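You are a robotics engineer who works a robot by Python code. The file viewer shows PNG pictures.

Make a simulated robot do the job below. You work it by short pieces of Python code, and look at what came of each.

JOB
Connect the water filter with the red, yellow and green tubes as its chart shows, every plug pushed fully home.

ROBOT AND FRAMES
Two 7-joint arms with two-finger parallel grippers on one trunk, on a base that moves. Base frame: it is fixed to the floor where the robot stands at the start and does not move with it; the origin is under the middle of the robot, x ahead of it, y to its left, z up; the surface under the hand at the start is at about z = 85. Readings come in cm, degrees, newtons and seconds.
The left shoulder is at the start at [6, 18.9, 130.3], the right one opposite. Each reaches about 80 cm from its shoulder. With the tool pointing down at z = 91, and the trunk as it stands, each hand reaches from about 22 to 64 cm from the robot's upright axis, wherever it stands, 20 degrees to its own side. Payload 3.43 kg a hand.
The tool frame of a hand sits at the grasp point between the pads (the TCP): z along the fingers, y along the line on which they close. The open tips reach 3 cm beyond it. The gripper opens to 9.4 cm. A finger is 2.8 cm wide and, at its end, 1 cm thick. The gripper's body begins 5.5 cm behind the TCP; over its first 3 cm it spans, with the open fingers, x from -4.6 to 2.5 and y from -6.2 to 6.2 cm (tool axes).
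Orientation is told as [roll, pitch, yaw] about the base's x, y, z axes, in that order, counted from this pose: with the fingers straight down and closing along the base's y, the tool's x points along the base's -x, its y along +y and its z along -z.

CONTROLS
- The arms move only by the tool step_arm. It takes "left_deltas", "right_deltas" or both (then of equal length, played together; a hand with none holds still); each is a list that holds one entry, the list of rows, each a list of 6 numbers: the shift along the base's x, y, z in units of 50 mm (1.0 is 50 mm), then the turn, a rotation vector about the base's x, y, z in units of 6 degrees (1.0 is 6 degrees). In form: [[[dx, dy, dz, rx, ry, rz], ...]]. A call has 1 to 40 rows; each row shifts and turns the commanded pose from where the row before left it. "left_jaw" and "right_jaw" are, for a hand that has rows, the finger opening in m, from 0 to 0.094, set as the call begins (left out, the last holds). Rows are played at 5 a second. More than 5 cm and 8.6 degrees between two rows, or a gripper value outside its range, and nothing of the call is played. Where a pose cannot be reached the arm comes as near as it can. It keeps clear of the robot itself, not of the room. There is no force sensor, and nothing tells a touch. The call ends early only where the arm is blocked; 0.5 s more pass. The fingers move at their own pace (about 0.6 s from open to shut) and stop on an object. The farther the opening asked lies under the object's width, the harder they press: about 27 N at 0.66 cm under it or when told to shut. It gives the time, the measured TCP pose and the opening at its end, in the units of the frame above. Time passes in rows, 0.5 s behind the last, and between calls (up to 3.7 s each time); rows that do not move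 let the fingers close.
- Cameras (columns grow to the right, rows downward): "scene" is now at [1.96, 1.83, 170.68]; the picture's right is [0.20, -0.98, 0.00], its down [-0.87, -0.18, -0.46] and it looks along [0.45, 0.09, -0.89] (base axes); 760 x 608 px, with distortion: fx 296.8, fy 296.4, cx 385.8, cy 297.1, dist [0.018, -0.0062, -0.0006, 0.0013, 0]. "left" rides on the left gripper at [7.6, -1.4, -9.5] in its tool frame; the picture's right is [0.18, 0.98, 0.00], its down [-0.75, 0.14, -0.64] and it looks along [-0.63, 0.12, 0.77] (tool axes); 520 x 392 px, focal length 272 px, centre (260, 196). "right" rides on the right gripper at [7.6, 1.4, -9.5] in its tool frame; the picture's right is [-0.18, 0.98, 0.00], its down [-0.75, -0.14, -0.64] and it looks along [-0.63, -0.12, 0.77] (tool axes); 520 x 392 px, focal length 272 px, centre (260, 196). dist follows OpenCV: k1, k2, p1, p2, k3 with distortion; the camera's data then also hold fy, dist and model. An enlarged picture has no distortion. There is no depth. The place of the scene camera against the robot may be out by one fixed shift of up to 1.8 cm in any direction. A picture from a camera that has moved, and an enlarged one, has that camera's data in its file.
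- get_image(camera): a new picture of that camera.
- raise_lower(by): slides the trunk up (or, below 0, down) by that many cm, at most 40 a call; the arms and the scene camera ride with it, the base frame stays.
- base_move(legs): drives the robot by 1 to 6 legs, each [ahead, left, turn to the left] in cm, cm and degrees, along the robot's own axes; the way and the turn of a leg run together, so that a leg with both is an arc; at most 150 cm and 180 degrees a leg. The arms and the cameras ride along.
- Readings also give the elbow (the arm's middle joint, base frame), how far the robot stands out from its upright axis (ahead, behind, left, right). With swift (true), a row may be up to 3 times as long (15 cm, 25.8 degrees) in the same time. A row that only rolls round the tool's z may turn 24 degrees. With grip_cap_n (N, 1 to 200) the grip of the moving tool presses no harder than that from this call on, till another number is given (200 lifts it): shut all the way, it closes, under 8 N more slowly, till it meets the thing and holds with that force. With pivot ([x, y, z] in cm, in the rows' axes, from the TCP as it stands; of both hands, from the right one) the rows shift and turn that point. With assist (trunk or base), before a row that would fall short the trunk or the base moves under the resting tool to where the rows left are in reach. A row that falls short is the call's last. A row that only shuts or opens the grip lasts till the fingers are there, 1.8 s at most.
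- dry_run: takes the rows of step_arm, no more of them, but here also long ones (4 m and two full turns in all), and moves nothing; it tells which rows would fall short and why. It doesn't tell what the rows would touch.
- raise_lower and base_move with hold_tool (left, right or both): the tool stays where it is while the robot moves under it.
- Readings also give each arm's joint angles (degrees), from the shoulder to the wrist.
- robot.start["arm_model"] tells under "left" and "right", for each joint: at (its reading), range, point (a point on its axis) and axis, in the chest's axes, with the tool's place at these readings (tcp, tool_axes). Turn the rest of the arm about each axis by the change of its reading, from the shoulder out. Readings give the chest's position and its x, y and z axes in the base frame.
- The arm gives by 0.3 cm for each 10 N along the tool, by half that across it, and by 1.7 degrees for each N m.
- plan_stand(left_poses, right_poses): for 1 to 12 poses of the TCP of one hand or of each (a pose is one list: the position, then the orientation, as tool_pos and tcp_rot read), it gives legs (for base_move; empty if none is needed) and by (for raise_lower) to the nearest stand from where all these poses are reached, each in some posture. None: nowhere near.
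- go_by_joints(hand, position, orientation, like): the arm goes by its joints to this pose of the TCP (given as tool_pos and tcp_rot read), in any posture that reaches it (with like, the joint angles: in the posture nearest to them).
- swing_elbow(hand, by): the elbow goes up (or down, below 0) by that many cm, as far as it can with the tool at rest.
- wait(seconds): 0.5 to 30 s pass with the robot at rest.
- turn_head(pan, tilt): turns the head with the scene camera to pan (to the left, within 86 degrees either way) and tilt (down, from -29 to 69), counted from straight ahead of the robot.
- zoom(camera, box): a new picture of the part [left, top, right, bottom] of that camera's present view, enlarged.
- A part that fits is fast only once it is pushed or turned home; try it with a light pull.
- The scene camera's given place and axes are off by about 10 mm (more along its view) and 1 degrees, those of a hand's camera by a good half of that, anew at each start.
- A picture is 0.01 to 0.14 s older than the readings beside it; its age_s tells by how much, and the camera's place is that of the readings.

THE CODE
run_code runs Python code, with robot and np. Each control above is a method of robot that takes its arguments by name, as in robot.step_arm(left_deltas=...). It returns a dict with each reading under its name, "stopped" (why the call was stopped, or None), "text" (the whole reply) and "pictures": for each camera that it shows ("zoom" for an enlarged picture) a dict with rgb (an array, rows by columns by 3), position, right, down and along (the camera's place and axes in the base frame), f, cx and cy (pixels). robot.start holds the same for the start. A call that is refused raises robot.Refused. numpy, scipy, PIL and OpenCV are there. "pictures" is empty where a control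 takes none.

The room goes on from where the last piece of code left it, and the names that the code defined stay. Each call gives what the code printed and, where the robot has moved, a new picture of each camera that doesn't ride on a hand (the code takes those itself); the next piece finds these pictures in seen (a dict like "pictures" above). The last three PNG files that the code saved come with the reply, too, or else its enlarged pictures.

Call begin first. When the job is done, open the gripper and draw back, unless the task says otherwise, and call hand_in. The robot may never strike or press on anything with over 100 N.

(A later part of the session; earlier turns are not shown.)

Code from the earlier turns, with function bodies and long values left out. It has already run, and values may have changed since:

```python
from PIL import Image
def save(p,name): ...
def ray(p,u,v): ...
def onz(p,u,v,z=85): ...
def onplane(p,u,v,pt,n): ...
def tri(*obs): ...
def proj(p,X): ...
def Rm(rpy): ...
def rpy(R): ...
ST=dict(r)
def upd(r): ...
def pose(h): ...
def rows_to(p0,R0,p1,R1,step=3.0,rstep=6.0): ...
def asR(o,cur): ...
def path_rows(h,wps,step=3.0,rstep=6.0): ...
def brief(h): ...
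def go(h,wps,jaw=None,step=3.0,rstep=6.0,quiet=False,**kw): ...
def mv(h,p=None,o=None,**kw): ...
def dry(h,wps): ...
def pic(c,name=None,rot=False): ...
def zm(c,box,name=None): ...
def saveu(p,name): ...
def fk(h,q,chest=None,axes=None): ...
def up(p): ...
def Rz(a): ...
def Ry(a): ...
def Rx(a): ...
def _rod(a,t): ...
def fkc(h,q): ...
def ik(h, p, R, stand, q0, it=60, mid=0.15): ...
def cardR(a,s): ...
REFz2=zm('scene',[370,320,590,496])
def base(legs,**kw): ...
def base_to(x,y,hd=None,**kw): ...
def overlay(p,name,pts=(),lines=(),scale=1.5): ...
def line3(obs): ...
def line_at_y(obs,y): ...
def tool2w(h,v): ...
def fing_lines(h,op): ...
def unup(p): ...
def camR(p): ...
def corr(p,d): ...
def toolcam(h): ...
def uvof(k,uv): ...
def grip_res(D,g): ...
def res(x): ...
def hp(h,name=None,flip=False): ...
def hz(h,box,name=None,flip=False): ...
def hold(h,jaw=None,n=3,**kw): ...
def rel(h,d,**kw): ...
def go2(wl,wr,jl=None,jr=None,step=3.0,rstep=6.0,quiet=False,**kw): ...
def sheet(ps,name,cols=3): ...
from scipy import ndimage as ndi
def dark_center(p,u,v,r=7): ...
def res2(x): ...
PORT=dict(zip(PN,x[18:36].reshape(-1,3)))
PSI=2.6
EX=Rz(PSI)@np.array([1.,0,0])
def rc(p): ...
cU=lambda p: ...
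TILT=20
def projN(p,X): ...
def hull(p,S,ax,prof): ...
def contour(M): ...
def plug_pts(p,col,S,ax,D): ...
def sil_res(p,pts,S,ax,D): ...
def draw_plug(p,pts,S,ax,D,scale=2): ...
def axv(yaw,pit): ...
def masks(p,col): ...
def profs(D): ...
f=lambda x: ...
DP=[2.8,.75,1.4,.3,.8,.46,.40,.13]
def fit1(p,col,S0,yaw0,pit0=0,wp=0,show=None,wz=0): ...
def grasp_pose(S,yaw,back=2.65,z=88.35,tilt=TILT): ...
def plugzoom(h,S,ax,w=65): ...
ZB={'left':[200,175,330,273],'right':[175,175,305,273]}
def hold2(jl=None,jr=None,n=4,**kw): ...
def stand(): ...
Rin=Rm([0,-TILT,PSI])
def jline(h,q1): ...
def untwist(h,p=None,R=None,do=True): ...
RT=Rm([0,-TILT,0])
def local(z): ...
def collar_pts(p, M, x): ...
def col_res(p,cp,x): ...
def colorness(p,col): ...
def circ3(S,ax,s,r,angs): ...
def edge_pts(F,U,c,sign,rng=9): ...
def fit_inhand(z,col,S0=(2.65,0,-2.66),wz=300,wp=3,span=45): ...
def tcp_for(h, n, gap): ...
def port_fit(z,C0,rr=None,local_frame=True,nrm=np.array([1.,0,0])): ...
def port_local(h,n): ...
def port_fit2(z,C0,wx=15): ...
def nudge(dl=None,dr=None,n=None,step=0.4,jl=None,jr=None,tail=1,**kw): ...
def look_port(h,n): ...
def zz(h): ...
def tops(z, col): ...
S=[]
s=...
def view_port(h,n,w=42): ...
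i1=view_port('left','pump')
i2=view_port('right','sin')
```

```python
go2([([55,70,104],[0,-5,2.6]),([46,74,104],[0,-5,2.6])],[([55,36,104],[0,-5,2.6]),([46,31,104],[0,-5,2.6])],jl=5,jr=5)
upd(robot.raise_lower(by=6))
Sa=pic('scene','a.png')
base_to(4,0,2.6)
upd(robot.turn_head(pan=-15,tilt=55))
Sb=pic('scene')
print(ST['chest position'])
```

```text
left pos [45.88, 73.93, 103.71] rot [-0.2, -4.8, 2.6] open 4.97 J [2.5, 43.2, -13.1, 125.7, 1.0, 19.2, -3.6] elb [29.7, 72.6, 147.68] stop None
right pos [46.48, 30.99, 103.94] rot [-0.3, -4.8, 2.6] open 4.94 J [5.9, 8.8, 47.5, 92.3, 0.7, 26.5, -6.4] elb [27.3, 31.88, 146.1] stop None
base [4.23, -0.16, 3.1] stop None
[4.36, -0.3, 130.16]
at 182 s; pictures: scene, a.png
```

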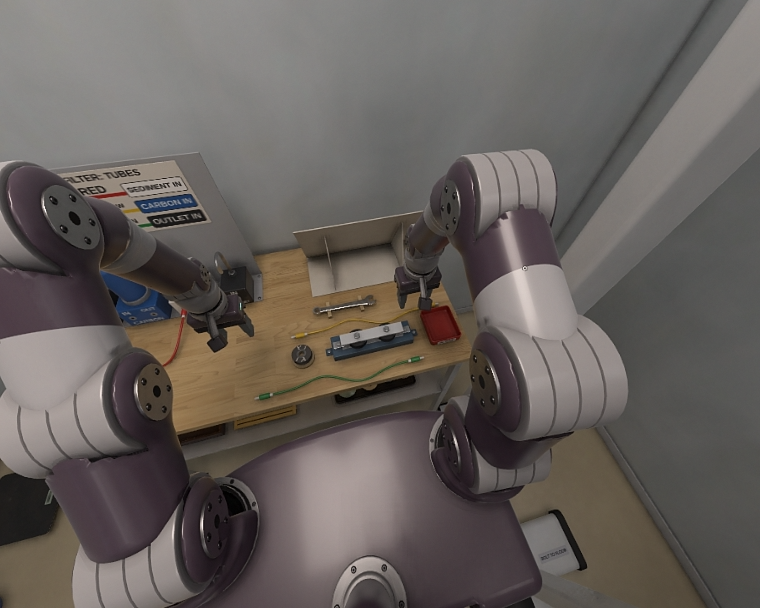

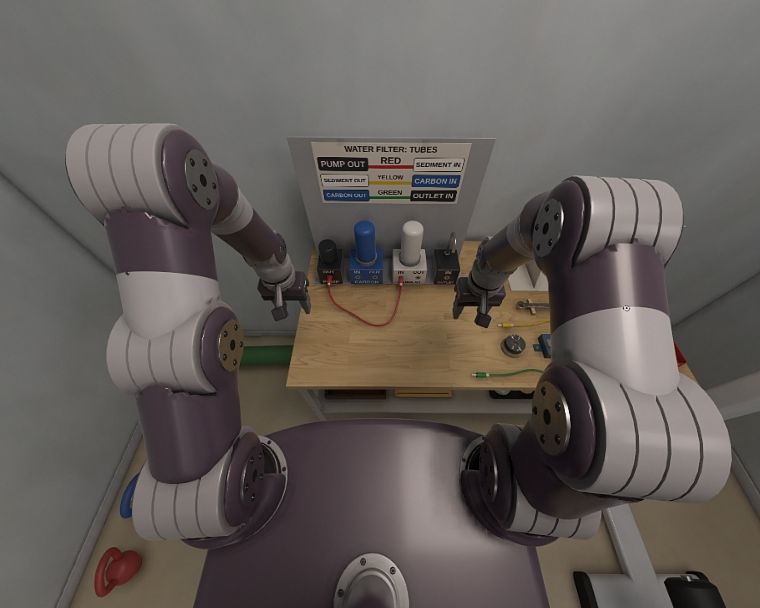

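```python
for uv in[(570,265),(755,5),(660,190),(592,305),(758,148)]:
    o,d=ray(Sb,*uv); print(uv,np.degrees(np.arctan2(d[1],d[0])).round(1),onplane(Sb,*uv,[0,-47,0],[0,1,0]))
for uv in[(728,392),(758,385),(730,420),(758,414)]:
    o,d=ray(Sa,*uv); print(uv,o,np.degrees(np.arctan2(d[1],d[0])).round(1),onplane(Sa,*uv,[0,-47,0],[0,1,0]))
print(Sb['position'])
print('yellow',onz(REFz2,108,212,85.7),onz(REFz2,150,221,85.7),onz(REFz2,633,350,85.7),onz(REFz2,585,339,85.7),'tray',onz(REFz2,550,348,88),onz(REFz2,668,376,88))
print('green',onz(REFz2,504,513,85.7),onz(REFz2,453,496,85.7),'redR ref',onz(REFz2,65,338,85.7))
```

```text
(570, 265) -54.8 [ 38.84 -47.   125.95]
(755, 5) -53.7 [ 40.19 -47.   163.84]
(660, 190) -58.3 [ 34.94 -47.   146.02]
(592, 305) -63.2 [ 29.97 -47.   124.43]
(758, 148) -63.4 [ 29.74 -47.   154.72]
(728, 392) [  6.26  51.64 171.72] -71.8 [ 38.7 -47.   83.3]
(758, 385) [  6.26  51.64 171.72] -72.2 [ 38.02 -47.    91.51]
(730, 420) [  6.26  51.64 171.72] -75.5 [ 31.76 -47.    79.45]
(758, 414) [  6.26  51.64 171.72] -75.6 [ 31.52 -47.    87.31]
[  7.46  -2.44 171.72]
yellow [55.76 17.19 85.7 ] [56.28 12.86 85.7 ] [ 59.13 -32.99  85.7 ] [ 58.69 -28.8   85.7 ] tray [ 55.41 -25.03  88.  ] [ 56.4  -34.97  88.  ]
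green [ 40.82 -22.48  85.7 ] [ 40.68 -18.37  85.7 ] redR ref [42.03 16.94 85.7 ]
at 182 s; pictures: none, as the robot has not moved
```

```python
base_to(9,-6,2.6)
wl=[([55,14,103],[0,-10,50]),([56,10,98],[0,-TILT,94])]; wr=[([57,-27,103],[0,-10,-45]),([58.7,-29,98],[0,-TILT,-86])]
go2(wl,wr,dry=True); go2(wl,wr,jl=5,jr=5)
a1=hp('left',None,True); b1=hp('right',None,True)
SL=np.array([56,13.8,85.72]); SR=np.array([59.1,-33.4,85.72])
za=plugzoom('left',SL,axv(94,0),55); zb=plugzoom('right',SR,axv(-86,0),55)
sheet([a1,b1,za,zb],'a.png',2)
```

```text
base [9.23, -6.37, 3.0] stop None
17 every row is in reach
left pos [55.96, 9.97, 98.02] rot [-0.2, -20.3, 94.1] open 4.97 J [-16.5, 66.7, -5.9, 97.6, -37.3, 33.2, 141.0] elb [43.14, 5.81, 140.99] stop None
right pos [58.64, -28.89, 98.03] rot [0.1, -19.8, -86.0] open 4.94 J [-0.8, 34.7, 59.5, 53.9, -34.6, 36.8, 118.7] elb [40.61, -22.81, 138.58] stop None
at 188 s; pictures: scene, a.png
```

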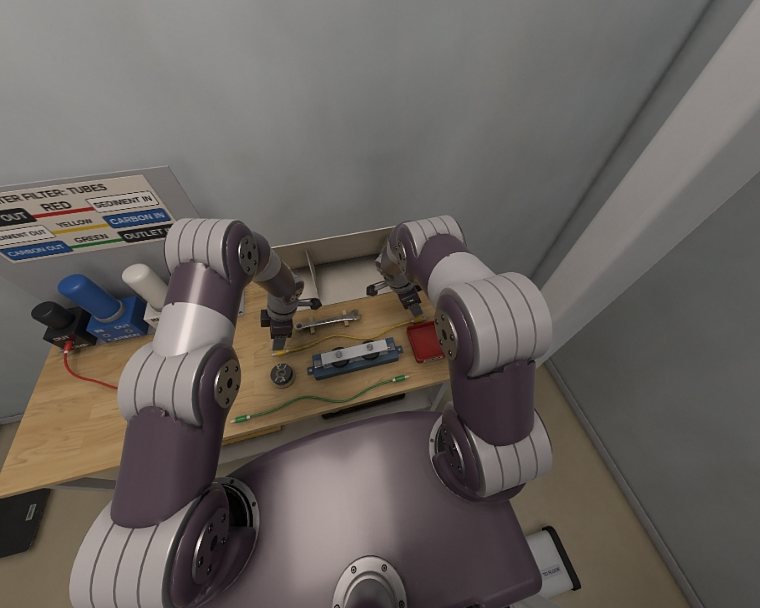

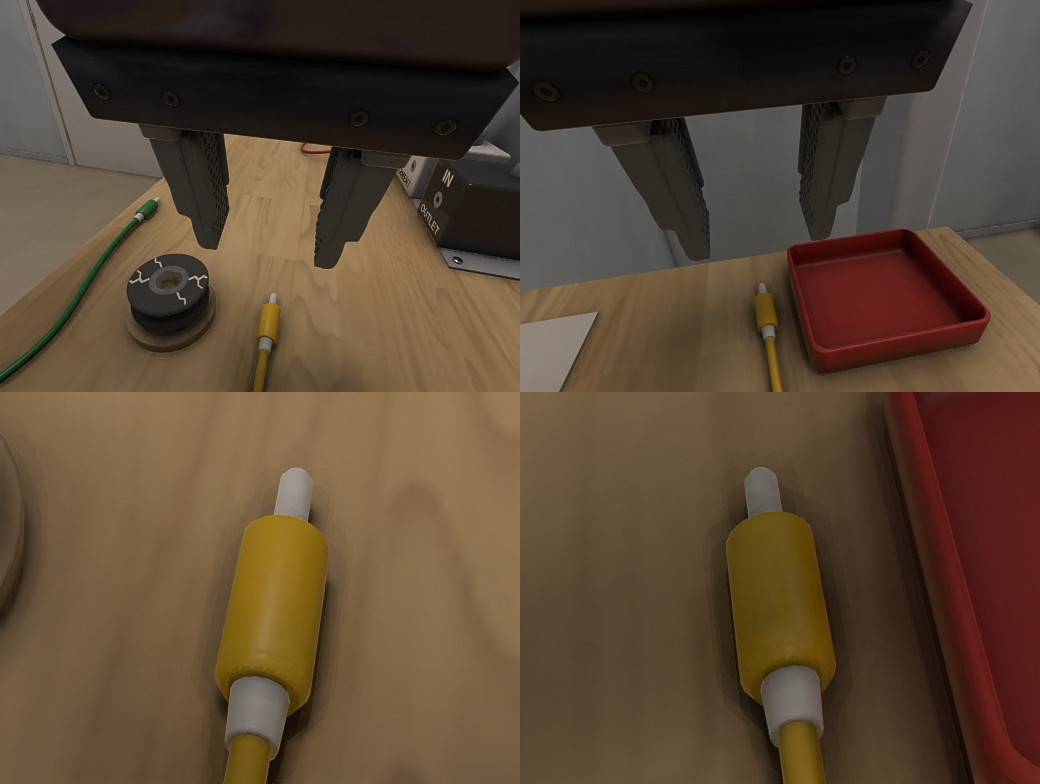

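```python
o=[fit1(za,'yellow',SL,94,wz=100),fit1(zb,'yellow',SR,-86,wz=100)]
go2([([56,10,92.5],[0,-TILT,94])],[([59.3,-29.5,93],[0,-TILT,-86])],jl=2.6,jr=2.0,step=1.5)
b2=hp('right',None,True); zb2=hz('right',[200,190,380,326],None,True)
Image.fromarray(np.vstack([np.hstack([a[1] for a in o]),np.hstack([b2['rgb'],zb2['rgb']])])).save('a.png')
print('tray base',[onz(zb,u,v,85) for u,v in((367,60),(400,210),(440,370))])
```

```text
fit [56.31 14.04 85.38 93.26  1.01] med 0.47 {'body': 201, 'stem': 53, 'collar': 45}
fit [ 59.14 -33.44  85.72 -86.65  -0.34] med 0.8 {'body': 203, 'stem': 50, 'collar': 48}
left pos [56.11, 10.01, 92.38] rot [0.1, -19.8, 93.9] open 2.58 J [-16.1, 74.7, -4.1, 90.8, -39.7, 30.5, 143.6] elb [44.64, 5.83, 136.18] stop None
right pos [59.23, -29.5, 93.19] rot [-0.3, -20.2, -86.0] open 1.93 J [-0.2, 46.1, 57.3, 46.5, -36.5, 35.7, 120.2] elb [42.27, -23.33, 134.03] stop None
tray base [array([ 56.8 , -35.63,  85.  ]), array([ 56.69, -32.28,  85.  ]), array([ 56.53, -29.45,  85.  ])]
at 189 s; pictures: scene, a.png
```

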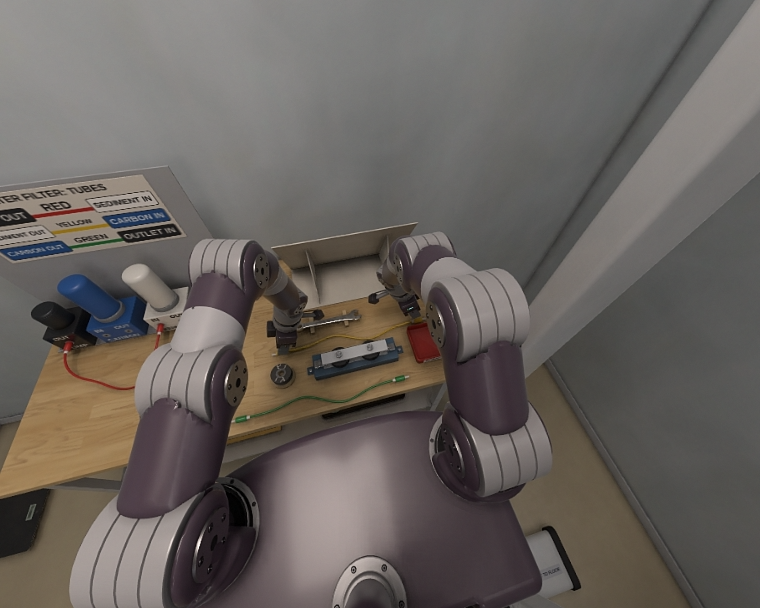

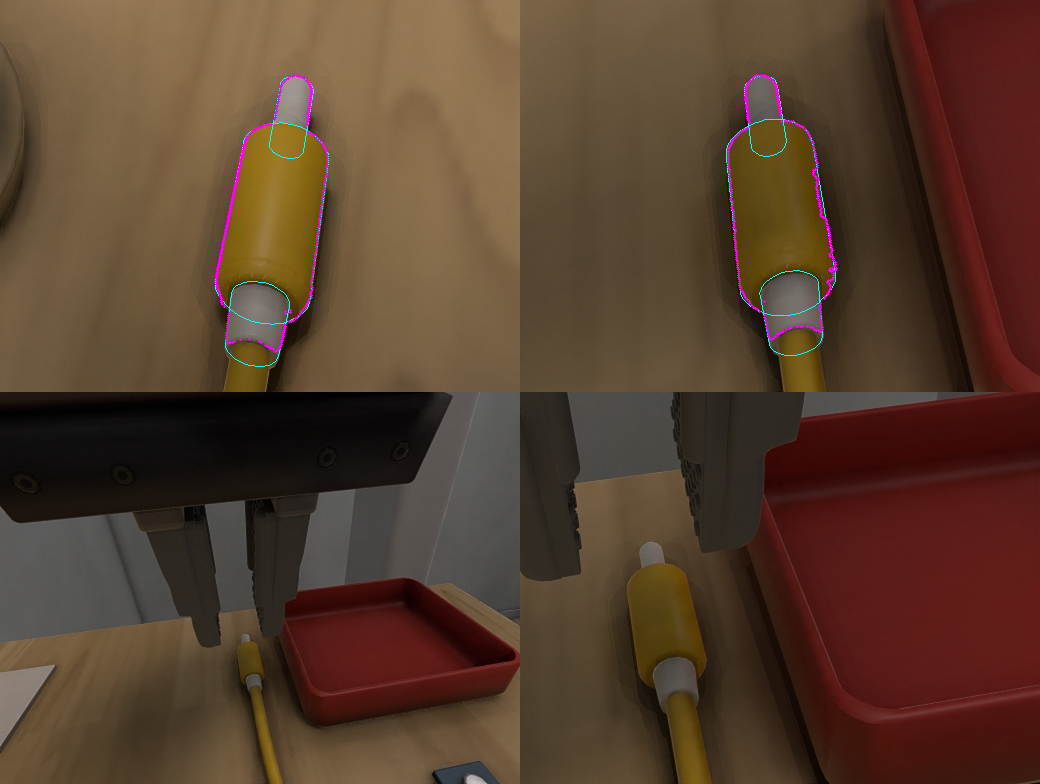

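```python
print('rim line',line_at_y([(b1,(267.5,250),(291,352)),(b2,(279,232),(309,298))],-32) if False else '')
for uv in[(235,190),(305,300)]: print('base',onz(zb2,*uv,85))
for uv in[(250,160),(318,305),(340,325)]: print('rim at x=56.6',onplane(zb2,*uv,[56.6,-31,0],axv(3.3,0)))
print('near wall base',onz(b2,340,332,85),onz(b2,500,304,85),'top',onplane(b2,340,305,onz(b2,340,332,85),axv(93.3,0)))
L=local(zb2)
for uv in[(183,160),(228,152),(244,65),(281,47)]:
    print(RT.T@onplane(L,*uv,RT@np.array([1.35,0,0]),RT@np.array([1.,0,0])))
```

```text
rim line 
base [ 56.75 -33.97  85.  ]
base [ 55.86 -30.3   85.  ]
rim at x=56.6 [ 56.67 -32.25  87.42]
rim at x=56.6 [ 56.41 -27.64  88.09]
rim at x=56.6 [ 56.35 -26.67  88.77]
near wall base [ 54.66 -27.54  85.  ] [ 45.04 -27.89  85.  ] top [ 54.88 -27.53  87.26]
[ 1.35 -1.05  2.91]
[ 1.35 -1.85  2.9 ]
[ 1.35 -1.94  0.37]
[ 1.35 -2.48  0.06]
at 189 s; pictures: none, as the robot has not moved
```

```python
def local_fit_table(h,col,S,yaw):
    z=plugzoom(h,S,axv(yaw,0)); x,im=fit1(z,col,S,yaw,wz=100,wp=3)
    o=z['position']; d=x[:3]-o; S2=o+d*(85.7-o[2])/d[2]; print('  on table',S2,x[3]); return S2,x[3],im
SL=np.array([56.3,13.75,85.7]); SR=np.array([59.14,-33.44,85.7])
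GLp,GLr=grasp_pose(SL,93.5,2.7); GRp,GRr=grasp_pose(SR,-86.6,2.8)
go2([(GLp+[0,0,2.4],GLr)],[(GRp+[0.1,0,2.6],GRr)],step=1.0)
l=local_fit_table('left','yellow',SL,93.5); r_=local_fit_table('right','yellow',SR,-86.6)
Image.fromarray(np.hstack([l[2],r_[2]])).save('a.png')
```

```text
left pos [56.32, 11.19, 90.9] rot [0.2, -20.0, 93.4] open 2.58 J [-14.6, 77.3, -3.9, 88.2, -40.8, 30.1, 142.6] elb [45.16, 6.55, 135.14] stop None
right pos [59.12, -30.66, 90.87] rot [0.1, -19.9, -86.7] open 1.93 J [1.6, 50.1, 57.2, 44.0, -37.9, 33.6, 120.8] elb [42.45, -24.3, 132.44] stop None
fit [56.34 14.27 85.43 93.32  0.57] med 0.73 {'body': 213, 'stem': 39, 'collar': 51}
  on table [56.38 13.96 85.7 ] 93.3217147487149
fit [ 59.35 -34.58  84.81 -87.25   5.23] med 1.97 {'body': 245, 'stem': 37, 'collar': 94}
  on table [ 59.33 -33.52  85.7 ] -87.25498248680798
at 190 s; pictures: scene, a.png
```

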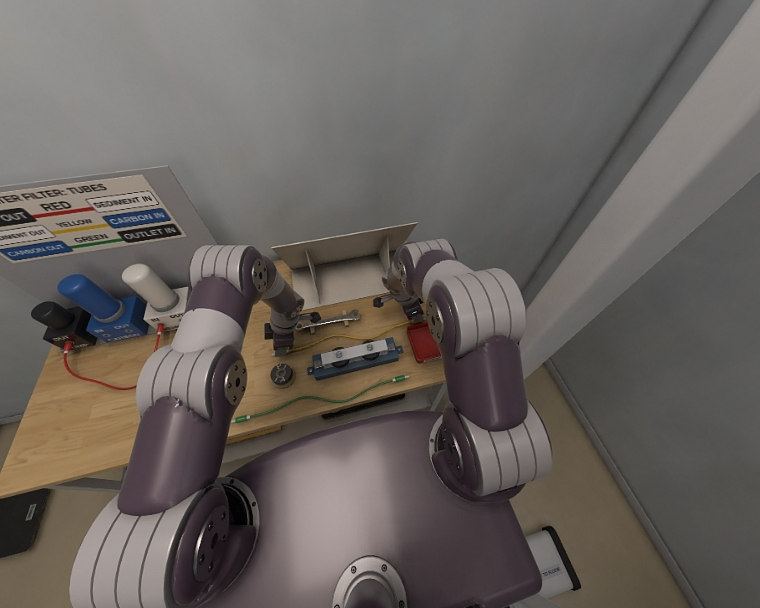

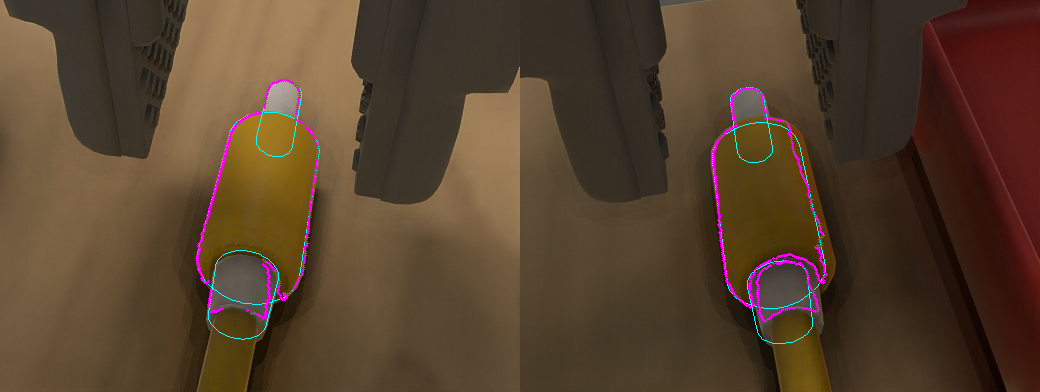

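```python
GLp,GLr=grasp_pose([56.38,13.9,85.7],93.4,2.65); GRp,GRr=grasp_pose([59.33,-33.48,85.7],-86.6,2.85)
go2([(GLp+[0,0,0.9],GLr)],[(GRp+[0,0,0.9],GRr)],step=0.6)
s1=[hz('left',ZB['left'],None,True),hz('right',[190,175,320,273],None,True)]
go2([(GLp,GLr)],[(GRp,GRr)],step=0.3)
s2=[hz('left',ZB['left'],None,True),hz('right',[190,175,320,273],None,True)]
sheet(s1+s2,'a.png',2)
```

```text
left pos [56.54, 11.17, 89.03] rot [0.2, -20.0, 93.4] open 2.58 J [-14.6, 80.4, -3.7, 85.0, -40.9, 30.0, 142.7] elb [45.42, 6.45, 133.32] stop None
right pos [59.1, -30.62, 89.24] rot [0.1, -19.9, -86.7] open 1.93 J [1.7, 53.9, 56.3, 41.6, -38.4, 33.2, 121.3] elb [42.83, -24.0, 130.95] stop None
left pos [56.69, 11.21, 88.52] rot [-0.1, -19.8, 93.6] open 2.58 J [-14.5, 81.3, -3.4, 84.3, -41.8, 29.4, 143.7] elb [45.37, 6.69, 132.49] stop None
right pos [59.15, -30.71, 88.39] rot [0.0, -20.5, -86.4] open 1.93 J [1.4, 56.4, 55.5, 39.9, -39.0, 33.7, 122.0] elb [42.68, -24.04, 130.01] stop None
at 192 s; pictures: scene, a.png
```

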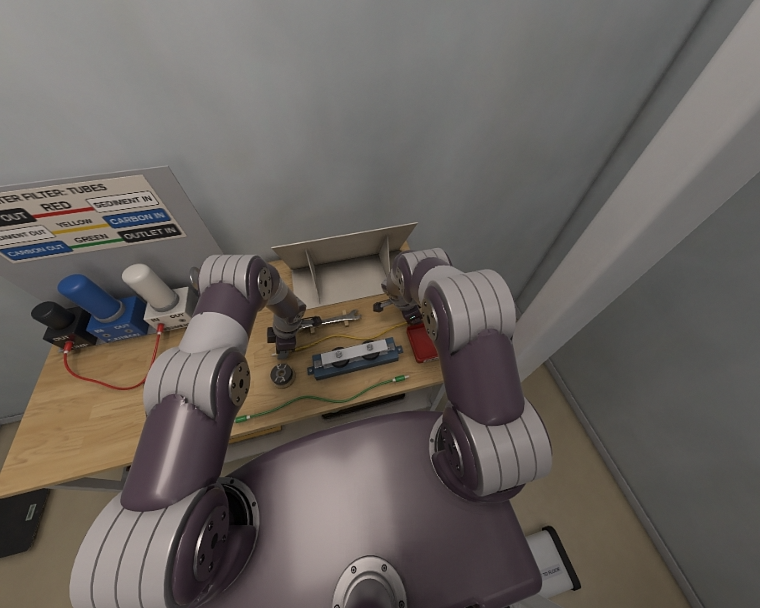

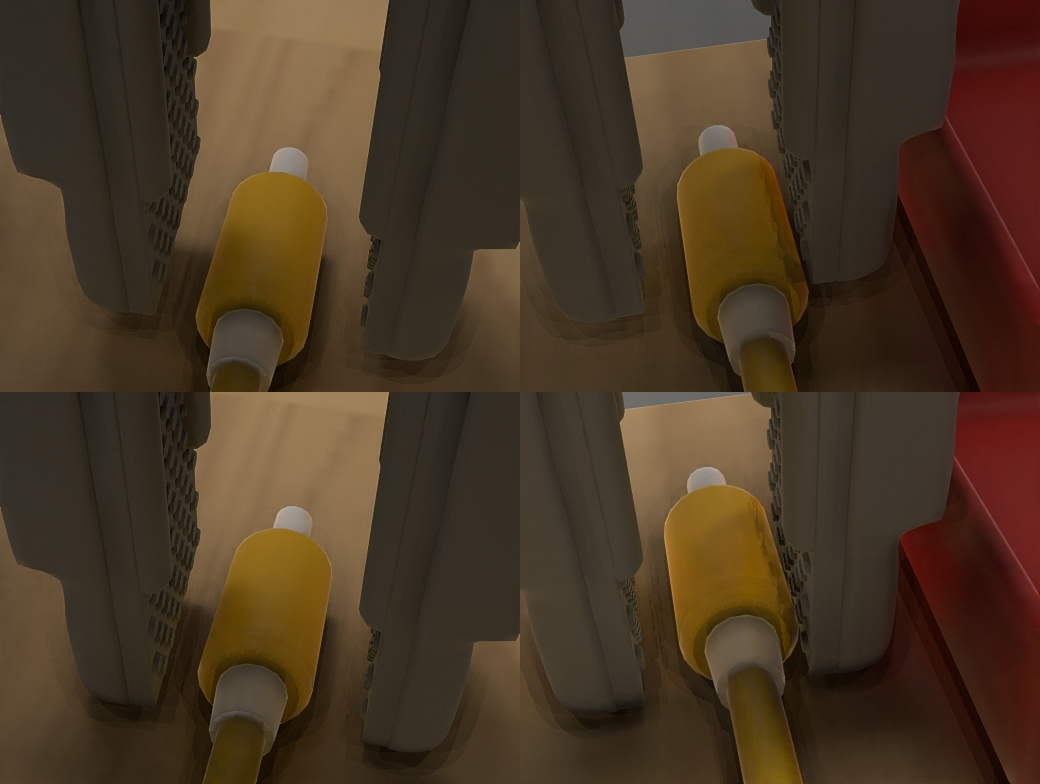

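```python
nudge([0,0,-0.15],None)
hold2(1.7,None,n=2)
hold2(0,0,n=5)
za=hz('left',ZB['left'],None,True); zb=hz('right',ZB['right'],None,True)
pl,pr=pose('left')[0],pose('right')[0]; print(pl,pr)
go2([(pl+[0,0,4],GLr),(pl+[-1,0,13],GLr)],[(pr+[0.4,0,4],GRr),(pr+[-1,0.5,13],GRr)],step=1.3)
za2=hz('left',ZB['left'],None,True); zb2=hz('right',ZB['right'],None,True)
o=[fit_inhand(z,'yellow') for z in(za,zb,za2,zb2)]
Image.fromarray(np.vstack([np.hstack([o[0][1],o[1][1]]),np.hstack([o[2][1],o[3][1]])])).save('a.png')
Z=zm('scene',[260,270,470,410],'b.png')
```

```text
left [56.66, 11.33, 88.28] [-0.2, -19.7, 93.4] 2.58 None
left pos [56.55, 11.25, 88.24] rot [-0.1, -19.8, 93.6] open 1.67 J [-14.5, 81.4, -3.3, 84.2, -42.0, 29.4, 143.9] elb [45.33, 6.68, 132.63] stop None
right pos [59.15, -30.71, 88.39] rot [0.0, -20.5, -86.4] open 1.93 J [1.4, 56.4, 55.5, 39.9, -39.0, 33.6, 122.0] elb [42.68, -24.04, 130.01] stop None
left pos [56.57, 11.29, 88.29] rot [0.0, -19.8, 93.6] open 1.37 J [-14.5, 81.5, -3.4, 84.0, -41.7, 29.6, 143.6] elb [45.33, 6.68, 132.63] stop None
right pos [59.17, -30.69, 88.39] rot [0.0, -20.5, -86.4] open 1.36 J [1.4, 56.6, 55.3, 39.8, -39.0, 33.7, 121.9] elb [42.83, -23.97, 129.53] stop None
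[56.57 11.29 88.29] [ 59.17 -30.69  88.39]
left pos [55.6, 11.21, 101.47] rot [-0.2, -20.4, 93.5] open 1.37 J [-15.0, 59.1, -3.0, 101.0, -37.1, 33.8, 138.5] elb [42.01, 6.86, 144.19] stop None
right pos [58.26, -30.14, 101.28] rot [0.0, -19.9, -86.5] open 1.36 J [1.0, 28.6, 59.6, 57.9, -33.4, 38.2, 115.9] elb [39.55, -23.86, 140.92] stop None
inhand left [ 2.62 -0.   -2.66 -0.05  0.48] med 0.47 tip [ 4.02 -0.01 -2.65]
inhand right [ 2.56  0.04 -2.66  0.75 -1.32] med 0.2 tip [ 3.96  0.06 -2.69]
inhand left [ 2.62 -0.01 -2.66 -0.11  0.57] med 0.39 tip [ 4.02 -0.01 -2.65]
inhand right [ 2.56  0.04 -2.66  0.61 -1.31] med 0.18 tip [ 3.96  0.05 -2.69]
at 198 s; pictures: scene, a.png, b.png
```

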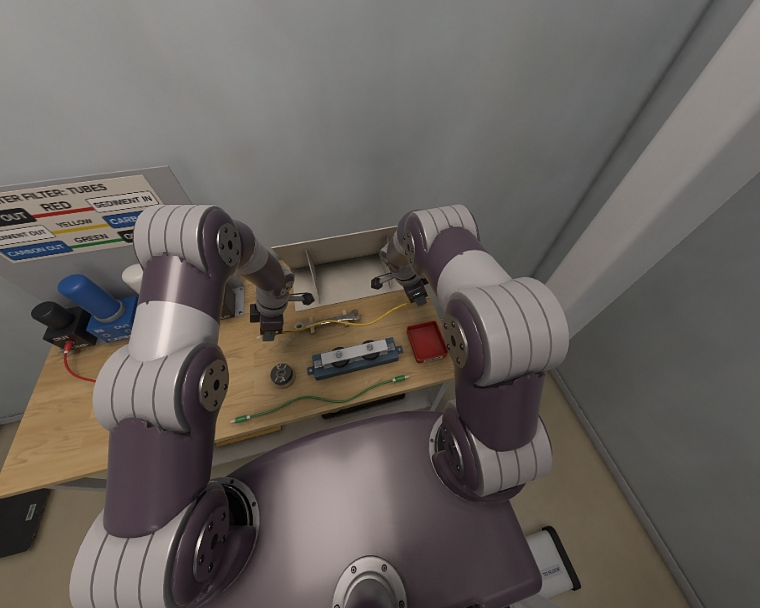

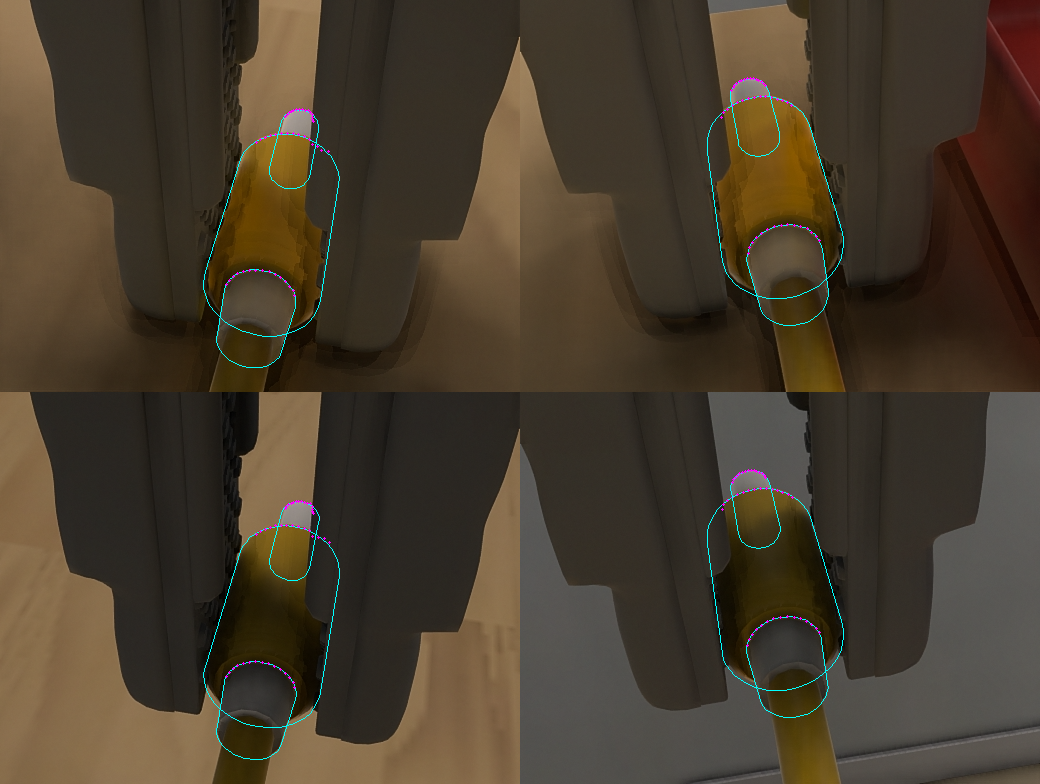

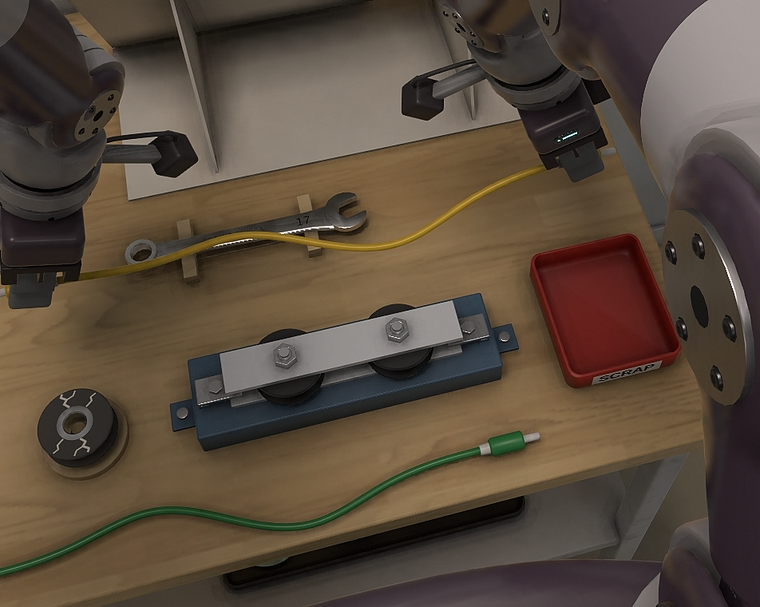

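```python
base_to(3,-6)
base_to(3,49,2.6)
upd(robot.turn_head(pan=0,tilt=55))
brief('left');brief('right'); print(ST['chest position'])
wl=[([52,66,101],[0,-TILT,70]),([56,63.5,100],[0,-TILT,35]),([59,61.5,99],[0,-TILT+5,PSI])]
wr=[([54,30,101],[0,-TILT,-62]),([57.3,36,100],[0,-TILT,-28]),([60,40.5,99],[0,-TILT+5,PSI])]
go2(wl,wr,dry=True)
```

```text
base [2.47, -6.2, 3.1] stop None
base [3.39, 49.41, 3.1] stop None
left pos [49.54, 66.92, 101.43] rot [-0.3, -20.3, 93.7] open 1.37 J [-15.0, 59.1, -3.0, 101.1, -37.2, 33.7, 138.5] elb [36.21, 62.22, 144.46] stop None
right pos [52.34, 25.31, 101.23] rot [0.0, -19.9, -86.3] open 1.36 J [1.0, 28.5, 59.7, 58.0, -33.5, 38.1, 116.0] elb [33.61, 31.77, 141.14] stop None
[3.46, 49.3, 130.15]
17 every row is in reach
at 204 s; pictures: scene
```

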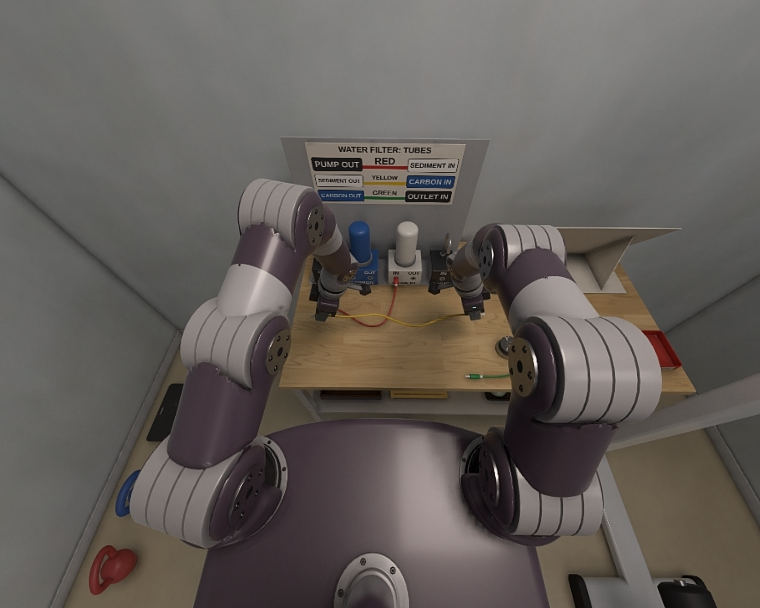

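```python
go2(wl,wr,step=2,rstep=5)
upd(robot.raise_lower(by=round(123-ST['chest position'][2],1),hold_tool='both'))
INH={'left':np.array([2.62,-0.01,-2.65]),'right':np.array([2.56,0.04,-2.69])}
go2([(tcp_for('left','cin',3)+[0,0,2],Rin),(tcp_for('left','cin',1.6),Rin)],[(tcp_for('right','sout',3)+[0,0,2],Rin),(tcp_for('right','sout',1.6),Rin)],step=1.2,rstep=3)
za3=hz('left',ZB['left'],None,True); zb3=hz('right',ZB['right'],None,True)
o=[fit_inhand(z,'yellow') for z in(za3,zb3)]
a=look_port('left','cin'); b=look_port('right','sout')
Image.fromarray(np.vstack([np.hstack([o[0][1],o[1][1]]),np.hstack([a[1],b[1]])])).save('a.png')
```

```text
left pos [59.03, 61.43, 99.02] rot [-0.2, -15.0, 2.9] open 1.36 J [-12.4, 68.6, -9.6, 93.0, -12.7, 13.5, 24.0] elb [38.0, 63.64, 141.38] stop None
right pos [60.0, 40.77, 98.98] rot [0.1, -15.0, 2.6] open 1.36 J [-9.1, 48.8, 30.5, 69.1, -8.5, 16.7, 17.5] elb [37.84, 36.55, 140.47] stop None
left pos [65.26, 62.05, 92.08] rot [0.0, -20.1, 2.4] open 1.36 J [-11.0, 75.5, -11.3, 78.5, -11.5, 17.7, 20.6] elb [38.84, 64.28, 131.15] stop None
right pos [66.62, 40.76, 92.09] rot [0.1, -20.0, 2.5] open 1.36 J [-7.9, 59.4, 23.2, 57.1, -8.1, 20.6, 15.7] elb [39.55, 36.75, 129.81] stop None
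inhand left [ 2.62  0.01 -2.66  0.47  0.6 ] med 0.41 tip [ 4.02  0.02 -2.65]
inhand right [ 2.55  0.02 -2.66 -0.05 -1.31] med 0.15 tip [ 3.95  0.01 -2.69]
left cin expected [ 5.76 -0.29 -2.56] seen [ 5.85 -0.21 -2.66] gap 1.83 err y,z [-0.2  -0.01]
right sout expected [ 5.47  0.08 -2.6 ] seen [ 5.28  0.04 -2.67] gap 1.32 err y,z [0.   0.02]
at 212 s; pictures: scene, a.png
```

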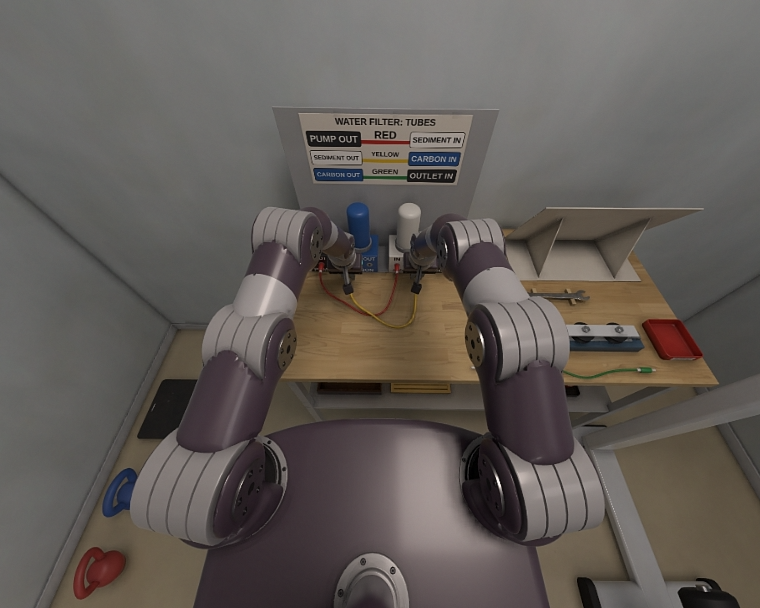

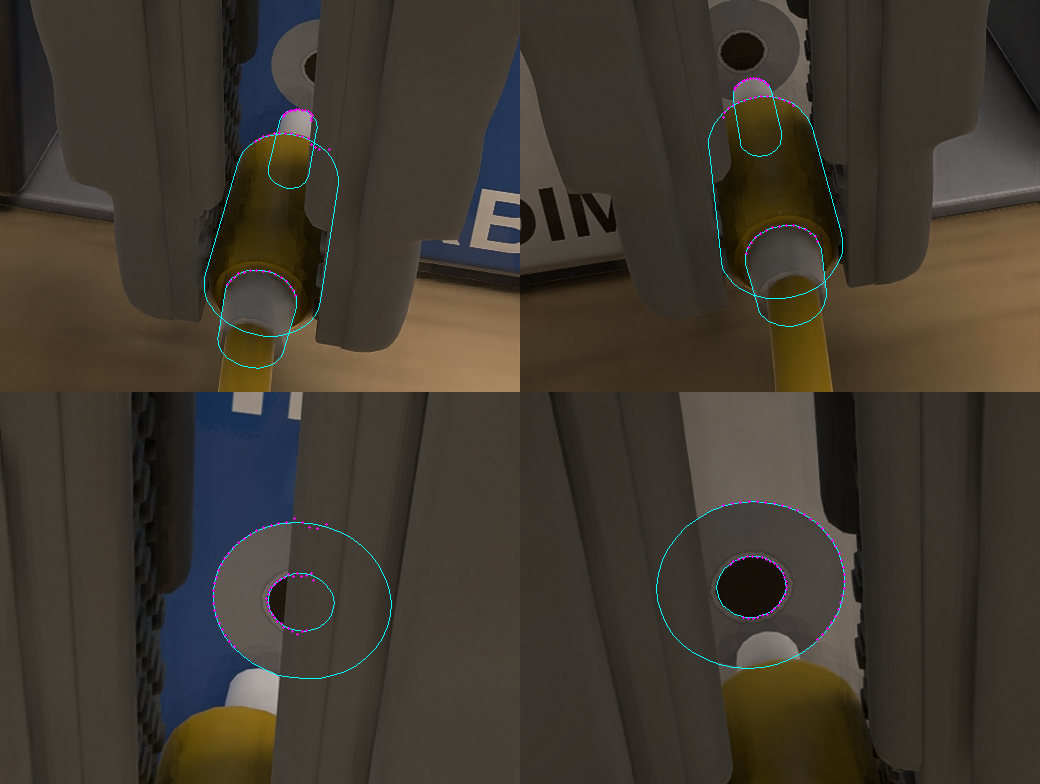

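```python
INH={'left':np.array([2.62,0.01,-2.65]),'right':np.array([2.55,0.02,-2.69])}
nudge([0.75,-0.22,-0.01],[0.3,0.02,0.02])
a=look_port('left','cin'); b=look_port('right','sout')
Image.fromarray(np.hstack([a[1],b[1]])).save('a.png')
```

```text
left [66.1, 61.82, 92.25] [0.0, -20.0, 2.3] 1.36 None
right [66.86, 40.82, 92.22] [0.1, -20.1, 2.7] 1.36 None
left cin expected [ 4.93 -0.01 -2.72] seen [ 5.05  0.07 -2.65] gap 1.03 err y,z [ 0.06 -0.  ]
right sout expected [ 5.22  0.01 -2.74] seen [ 4.97  0.07 -2.64] gap 1.02 err y,z [0.05 0.05]
at 213 s; pictures: scene, a.png
```

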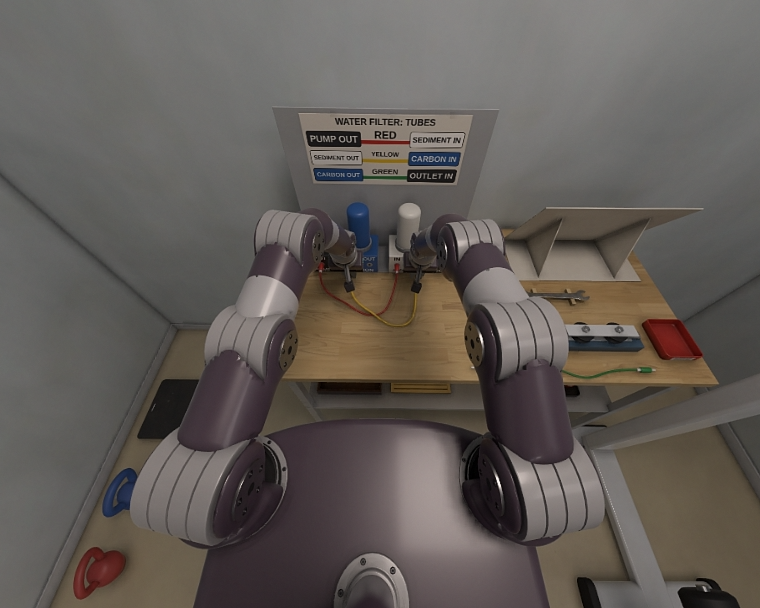

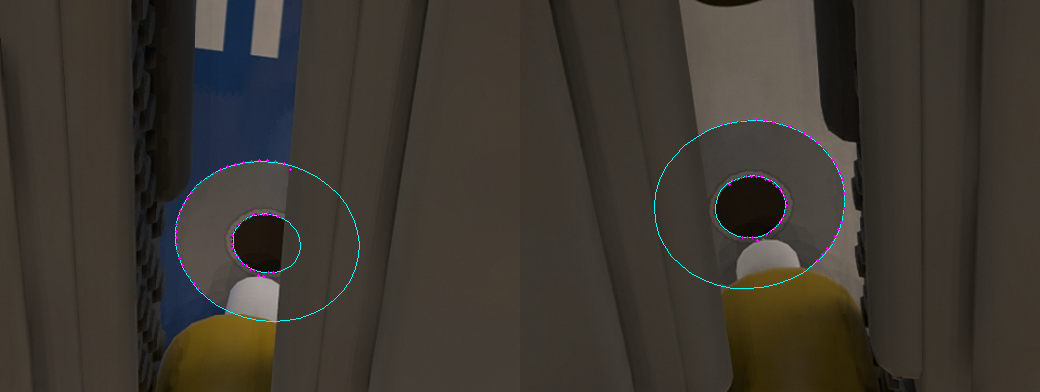

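```python
nudge([1.0,0.04,0],[1.0,0.05,0.03],step=0.3)
s1=[zz('left'),zz('right')]
nudge([0.5,0,0],[0.5,0,0],step=0.2)
s2=[zz('left'),zz('right')]
sheet(s1+s2,'a.png',2)
```

```text
left [67.1, 61.91, 92.08] [0.0, -19.9, 2.4] 1.36 None
right [67.89, 40.89, 92.13] [0.0, -20.0, 2.5] 1.36 None
left [67.51, 61.87, 92.08] [0.1, -19.9, 2.4] 1.36 None
right [68.3, 40.83, 92.05] [0.1, -19.9, 2.6] 1.36 None
at 215 s; pictures: scene, a.png
```

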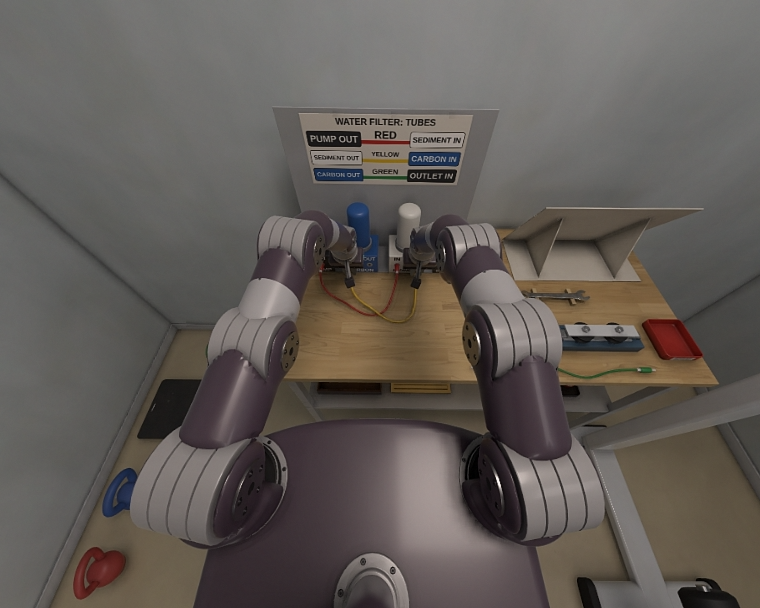

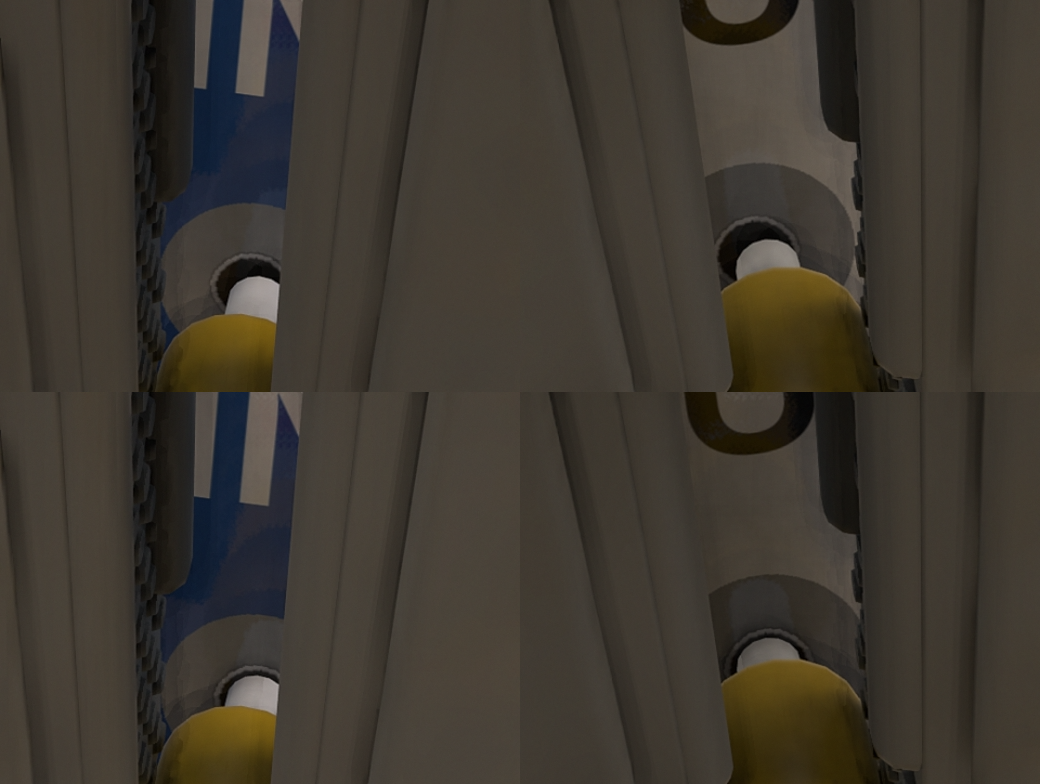

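```python
S=[]
for d in(0.6,0.5,0.35,0.2):
    nudge([d,0.01,0],[d,0.02,0],step=0.15)
    s=[zz('left'),zz('right')]; S.append(s); print([tops(z,'yellow') for z in s])
sheet([s[0] for s in S[1:]]+[s[1] for s in S[1:]],'a.png',3)
```

```text
left [68.08, 61.96, 92.1] [-0.1, -19.7, 2.4] 1.36 None
right [68.9, 40.82, 92.23] [0.1, -19.5, 2.6] 1.36 None
[(253, 317), (207, 270)]
left [68.04, 61.88, 92.2] [0.1, -19.3, 2.4] 1.36 None
right [69.04, 41.07, 92.26] [0.1, -19.4, 2.6] 1.36 None
[(262, 317), (217, 270)]
left [68.57, 61.93, 92.09] [0.1, -19.3, 2.3] 1.36 None
right [69.4, 40.93, 92.18] [0.0, -19.5, 2.5] 1.36 None
[(289, 316), (240, 270)]
left [68.57, 61.93, 92.1] [0.0, -19.1, 2.3] 1.36 None
right [69.64, 40.95, 92.1] [-0.1, -19.4, 2.5] 1.36 None
[(290, 316), (244, 270)]
at 219 s; pictures: scene, a.png
```

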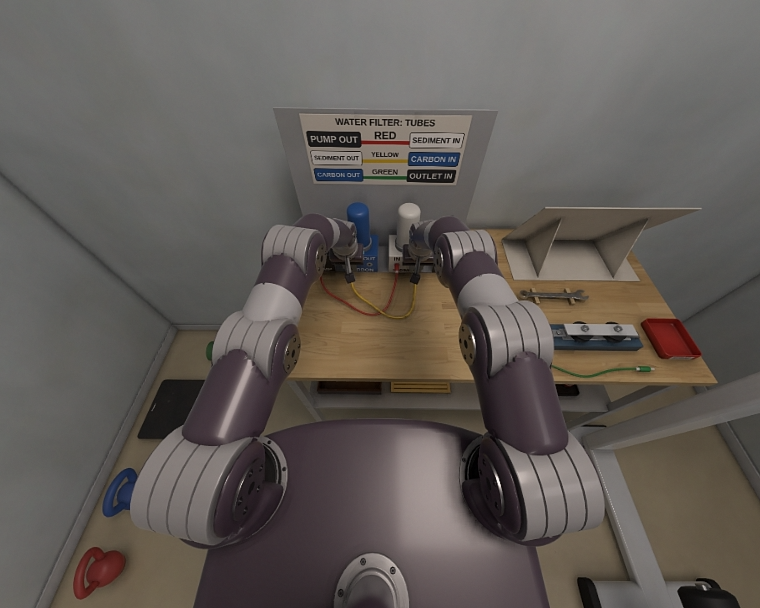

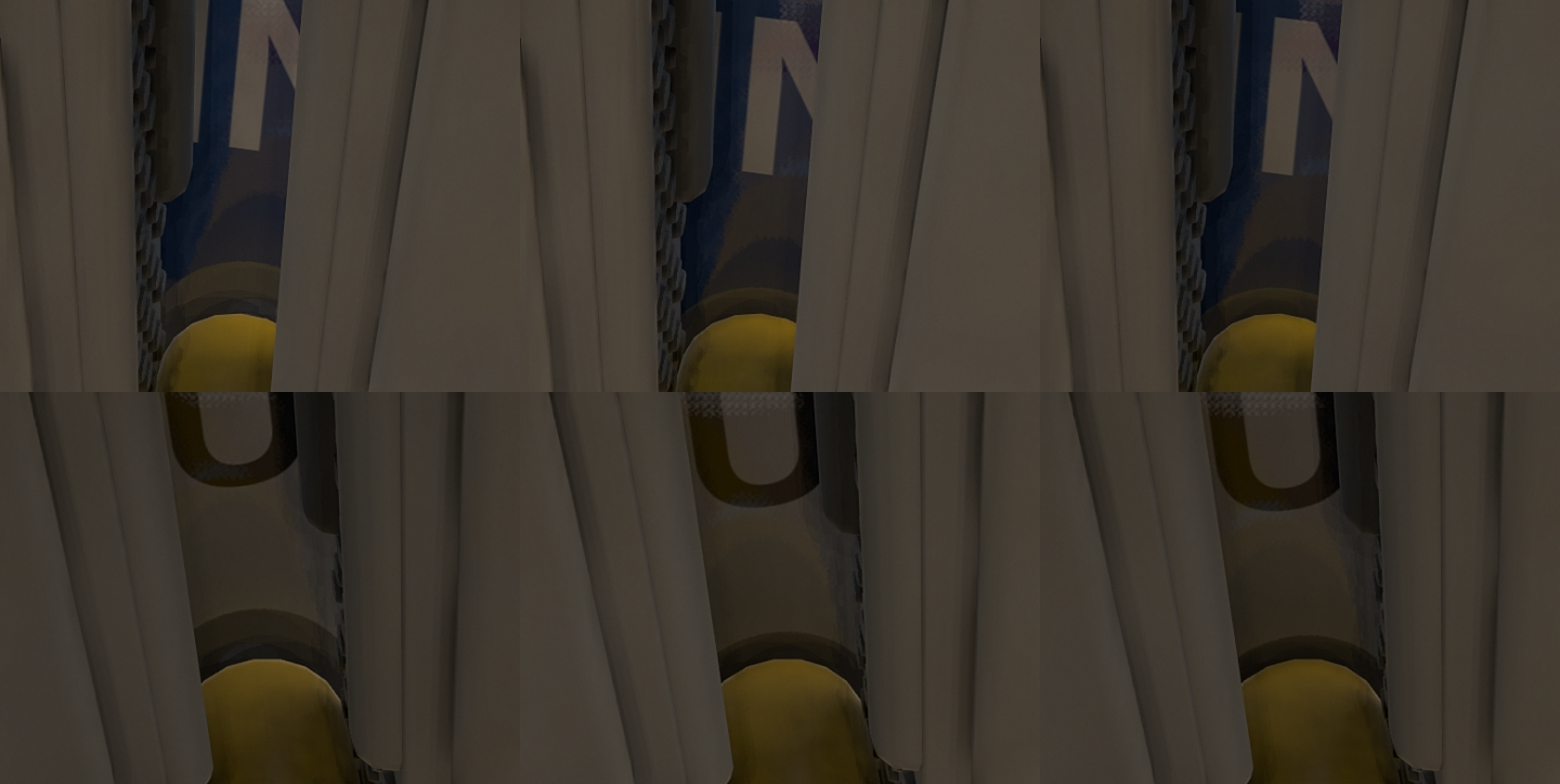

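```python
for d in(0.15,-0.55,-0.3):
    nudge([d,0,0],[d,0,0],step=0.15)
    s=[zz('left'),zz('right')]; print(d,[tops(z,'yellow') for z in s])
nudge([0.1,0,0],[0.1,0,0])
hold2(2.8,2.8,n=3)
nudge([-1.5,0,5],[-1.5,0,5],step=1.2)
go2([([62,65,100],[0,-5,-35])],[([63,36,100],[0,-5,40])],jl=9,jr=9)
i1=view_port('left','cin'); i2=view_port('right','sout')
sheet([i1,i2],'a.png',2)
```

```text
left [68.58, 61.95, 92.11] [0.0, -19.1, 2.3] 1.36 None
right [69.65, 40.95, 92.1] [0.0, -19.2, 2.5] 1.36 None
0.15 [(290, 316), (244, 270)]
left [68.56, 61.93, 92.09] [0.1, -19.5, 2.4] 1.36 None
right [69.63, 40.95, 92.08] [-0.1, -19.7, 2.6] 1.36 None
-0.55 [(289, 316), (243, 270)]
left [68.55, 61.94, 92.07] [0.0, -19.7, 2.4] 1.36 None
right [69.62, 40.93, 92.07] [0.2, -20.1, 2.5] 1.36 None
-0.3 [(289, 316), (243, 270)]
left [68.55, 61.94, 92.07] [0.0, -19.7, 2.4] 1.36 None
right [69.61, 40.93, 92.07] [0.2, -19.9, 2.6] 1.36 None
left pos [68.58, 61.92, 92.05] rot [0.0, -19.7, 2.4] open 2.74 J [-10.6, 82.6, -13.5, 64.5, -7.3, 26.9, 15.7] elb [39.68, 64.39, 128.01] stop None
right pos [69.51, 40.98, 92.18] rot [0.2, -19.9, 2.5] open 2.83 J [-7.6, 67.0, 17.4, 48.7, -6.0, 27.1, 13.0] elb [40.39, 36.44, 127.75] stop None
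left [67.18, 61.71, 96.96] [0.0, -19.7, 2.4] 2.74 None
right [67.99, 40.86, 97.16] [0.2, -19.9, 2.5] 2.83 None
left pos [61.97, 65.1, 100.14] rot [0.0, -5.2, -35.1] open 8.96 J [-5.7, 66.9, -12.6, 77.0, 4.0, 44.2, -35.3] elb [37.42, 67.01, 136.02] stop None
right pos [62.89, 36.07, 100.08] rot [0.0, -5.2, 40.1] open 8.99 J [-1.3, 51.2, 18.2, 61.2, 4.4, 45.0, -38.7] elb [38.54, 32.76, 135.78] stop None
at 227 s; pictures: scene, a.png
```

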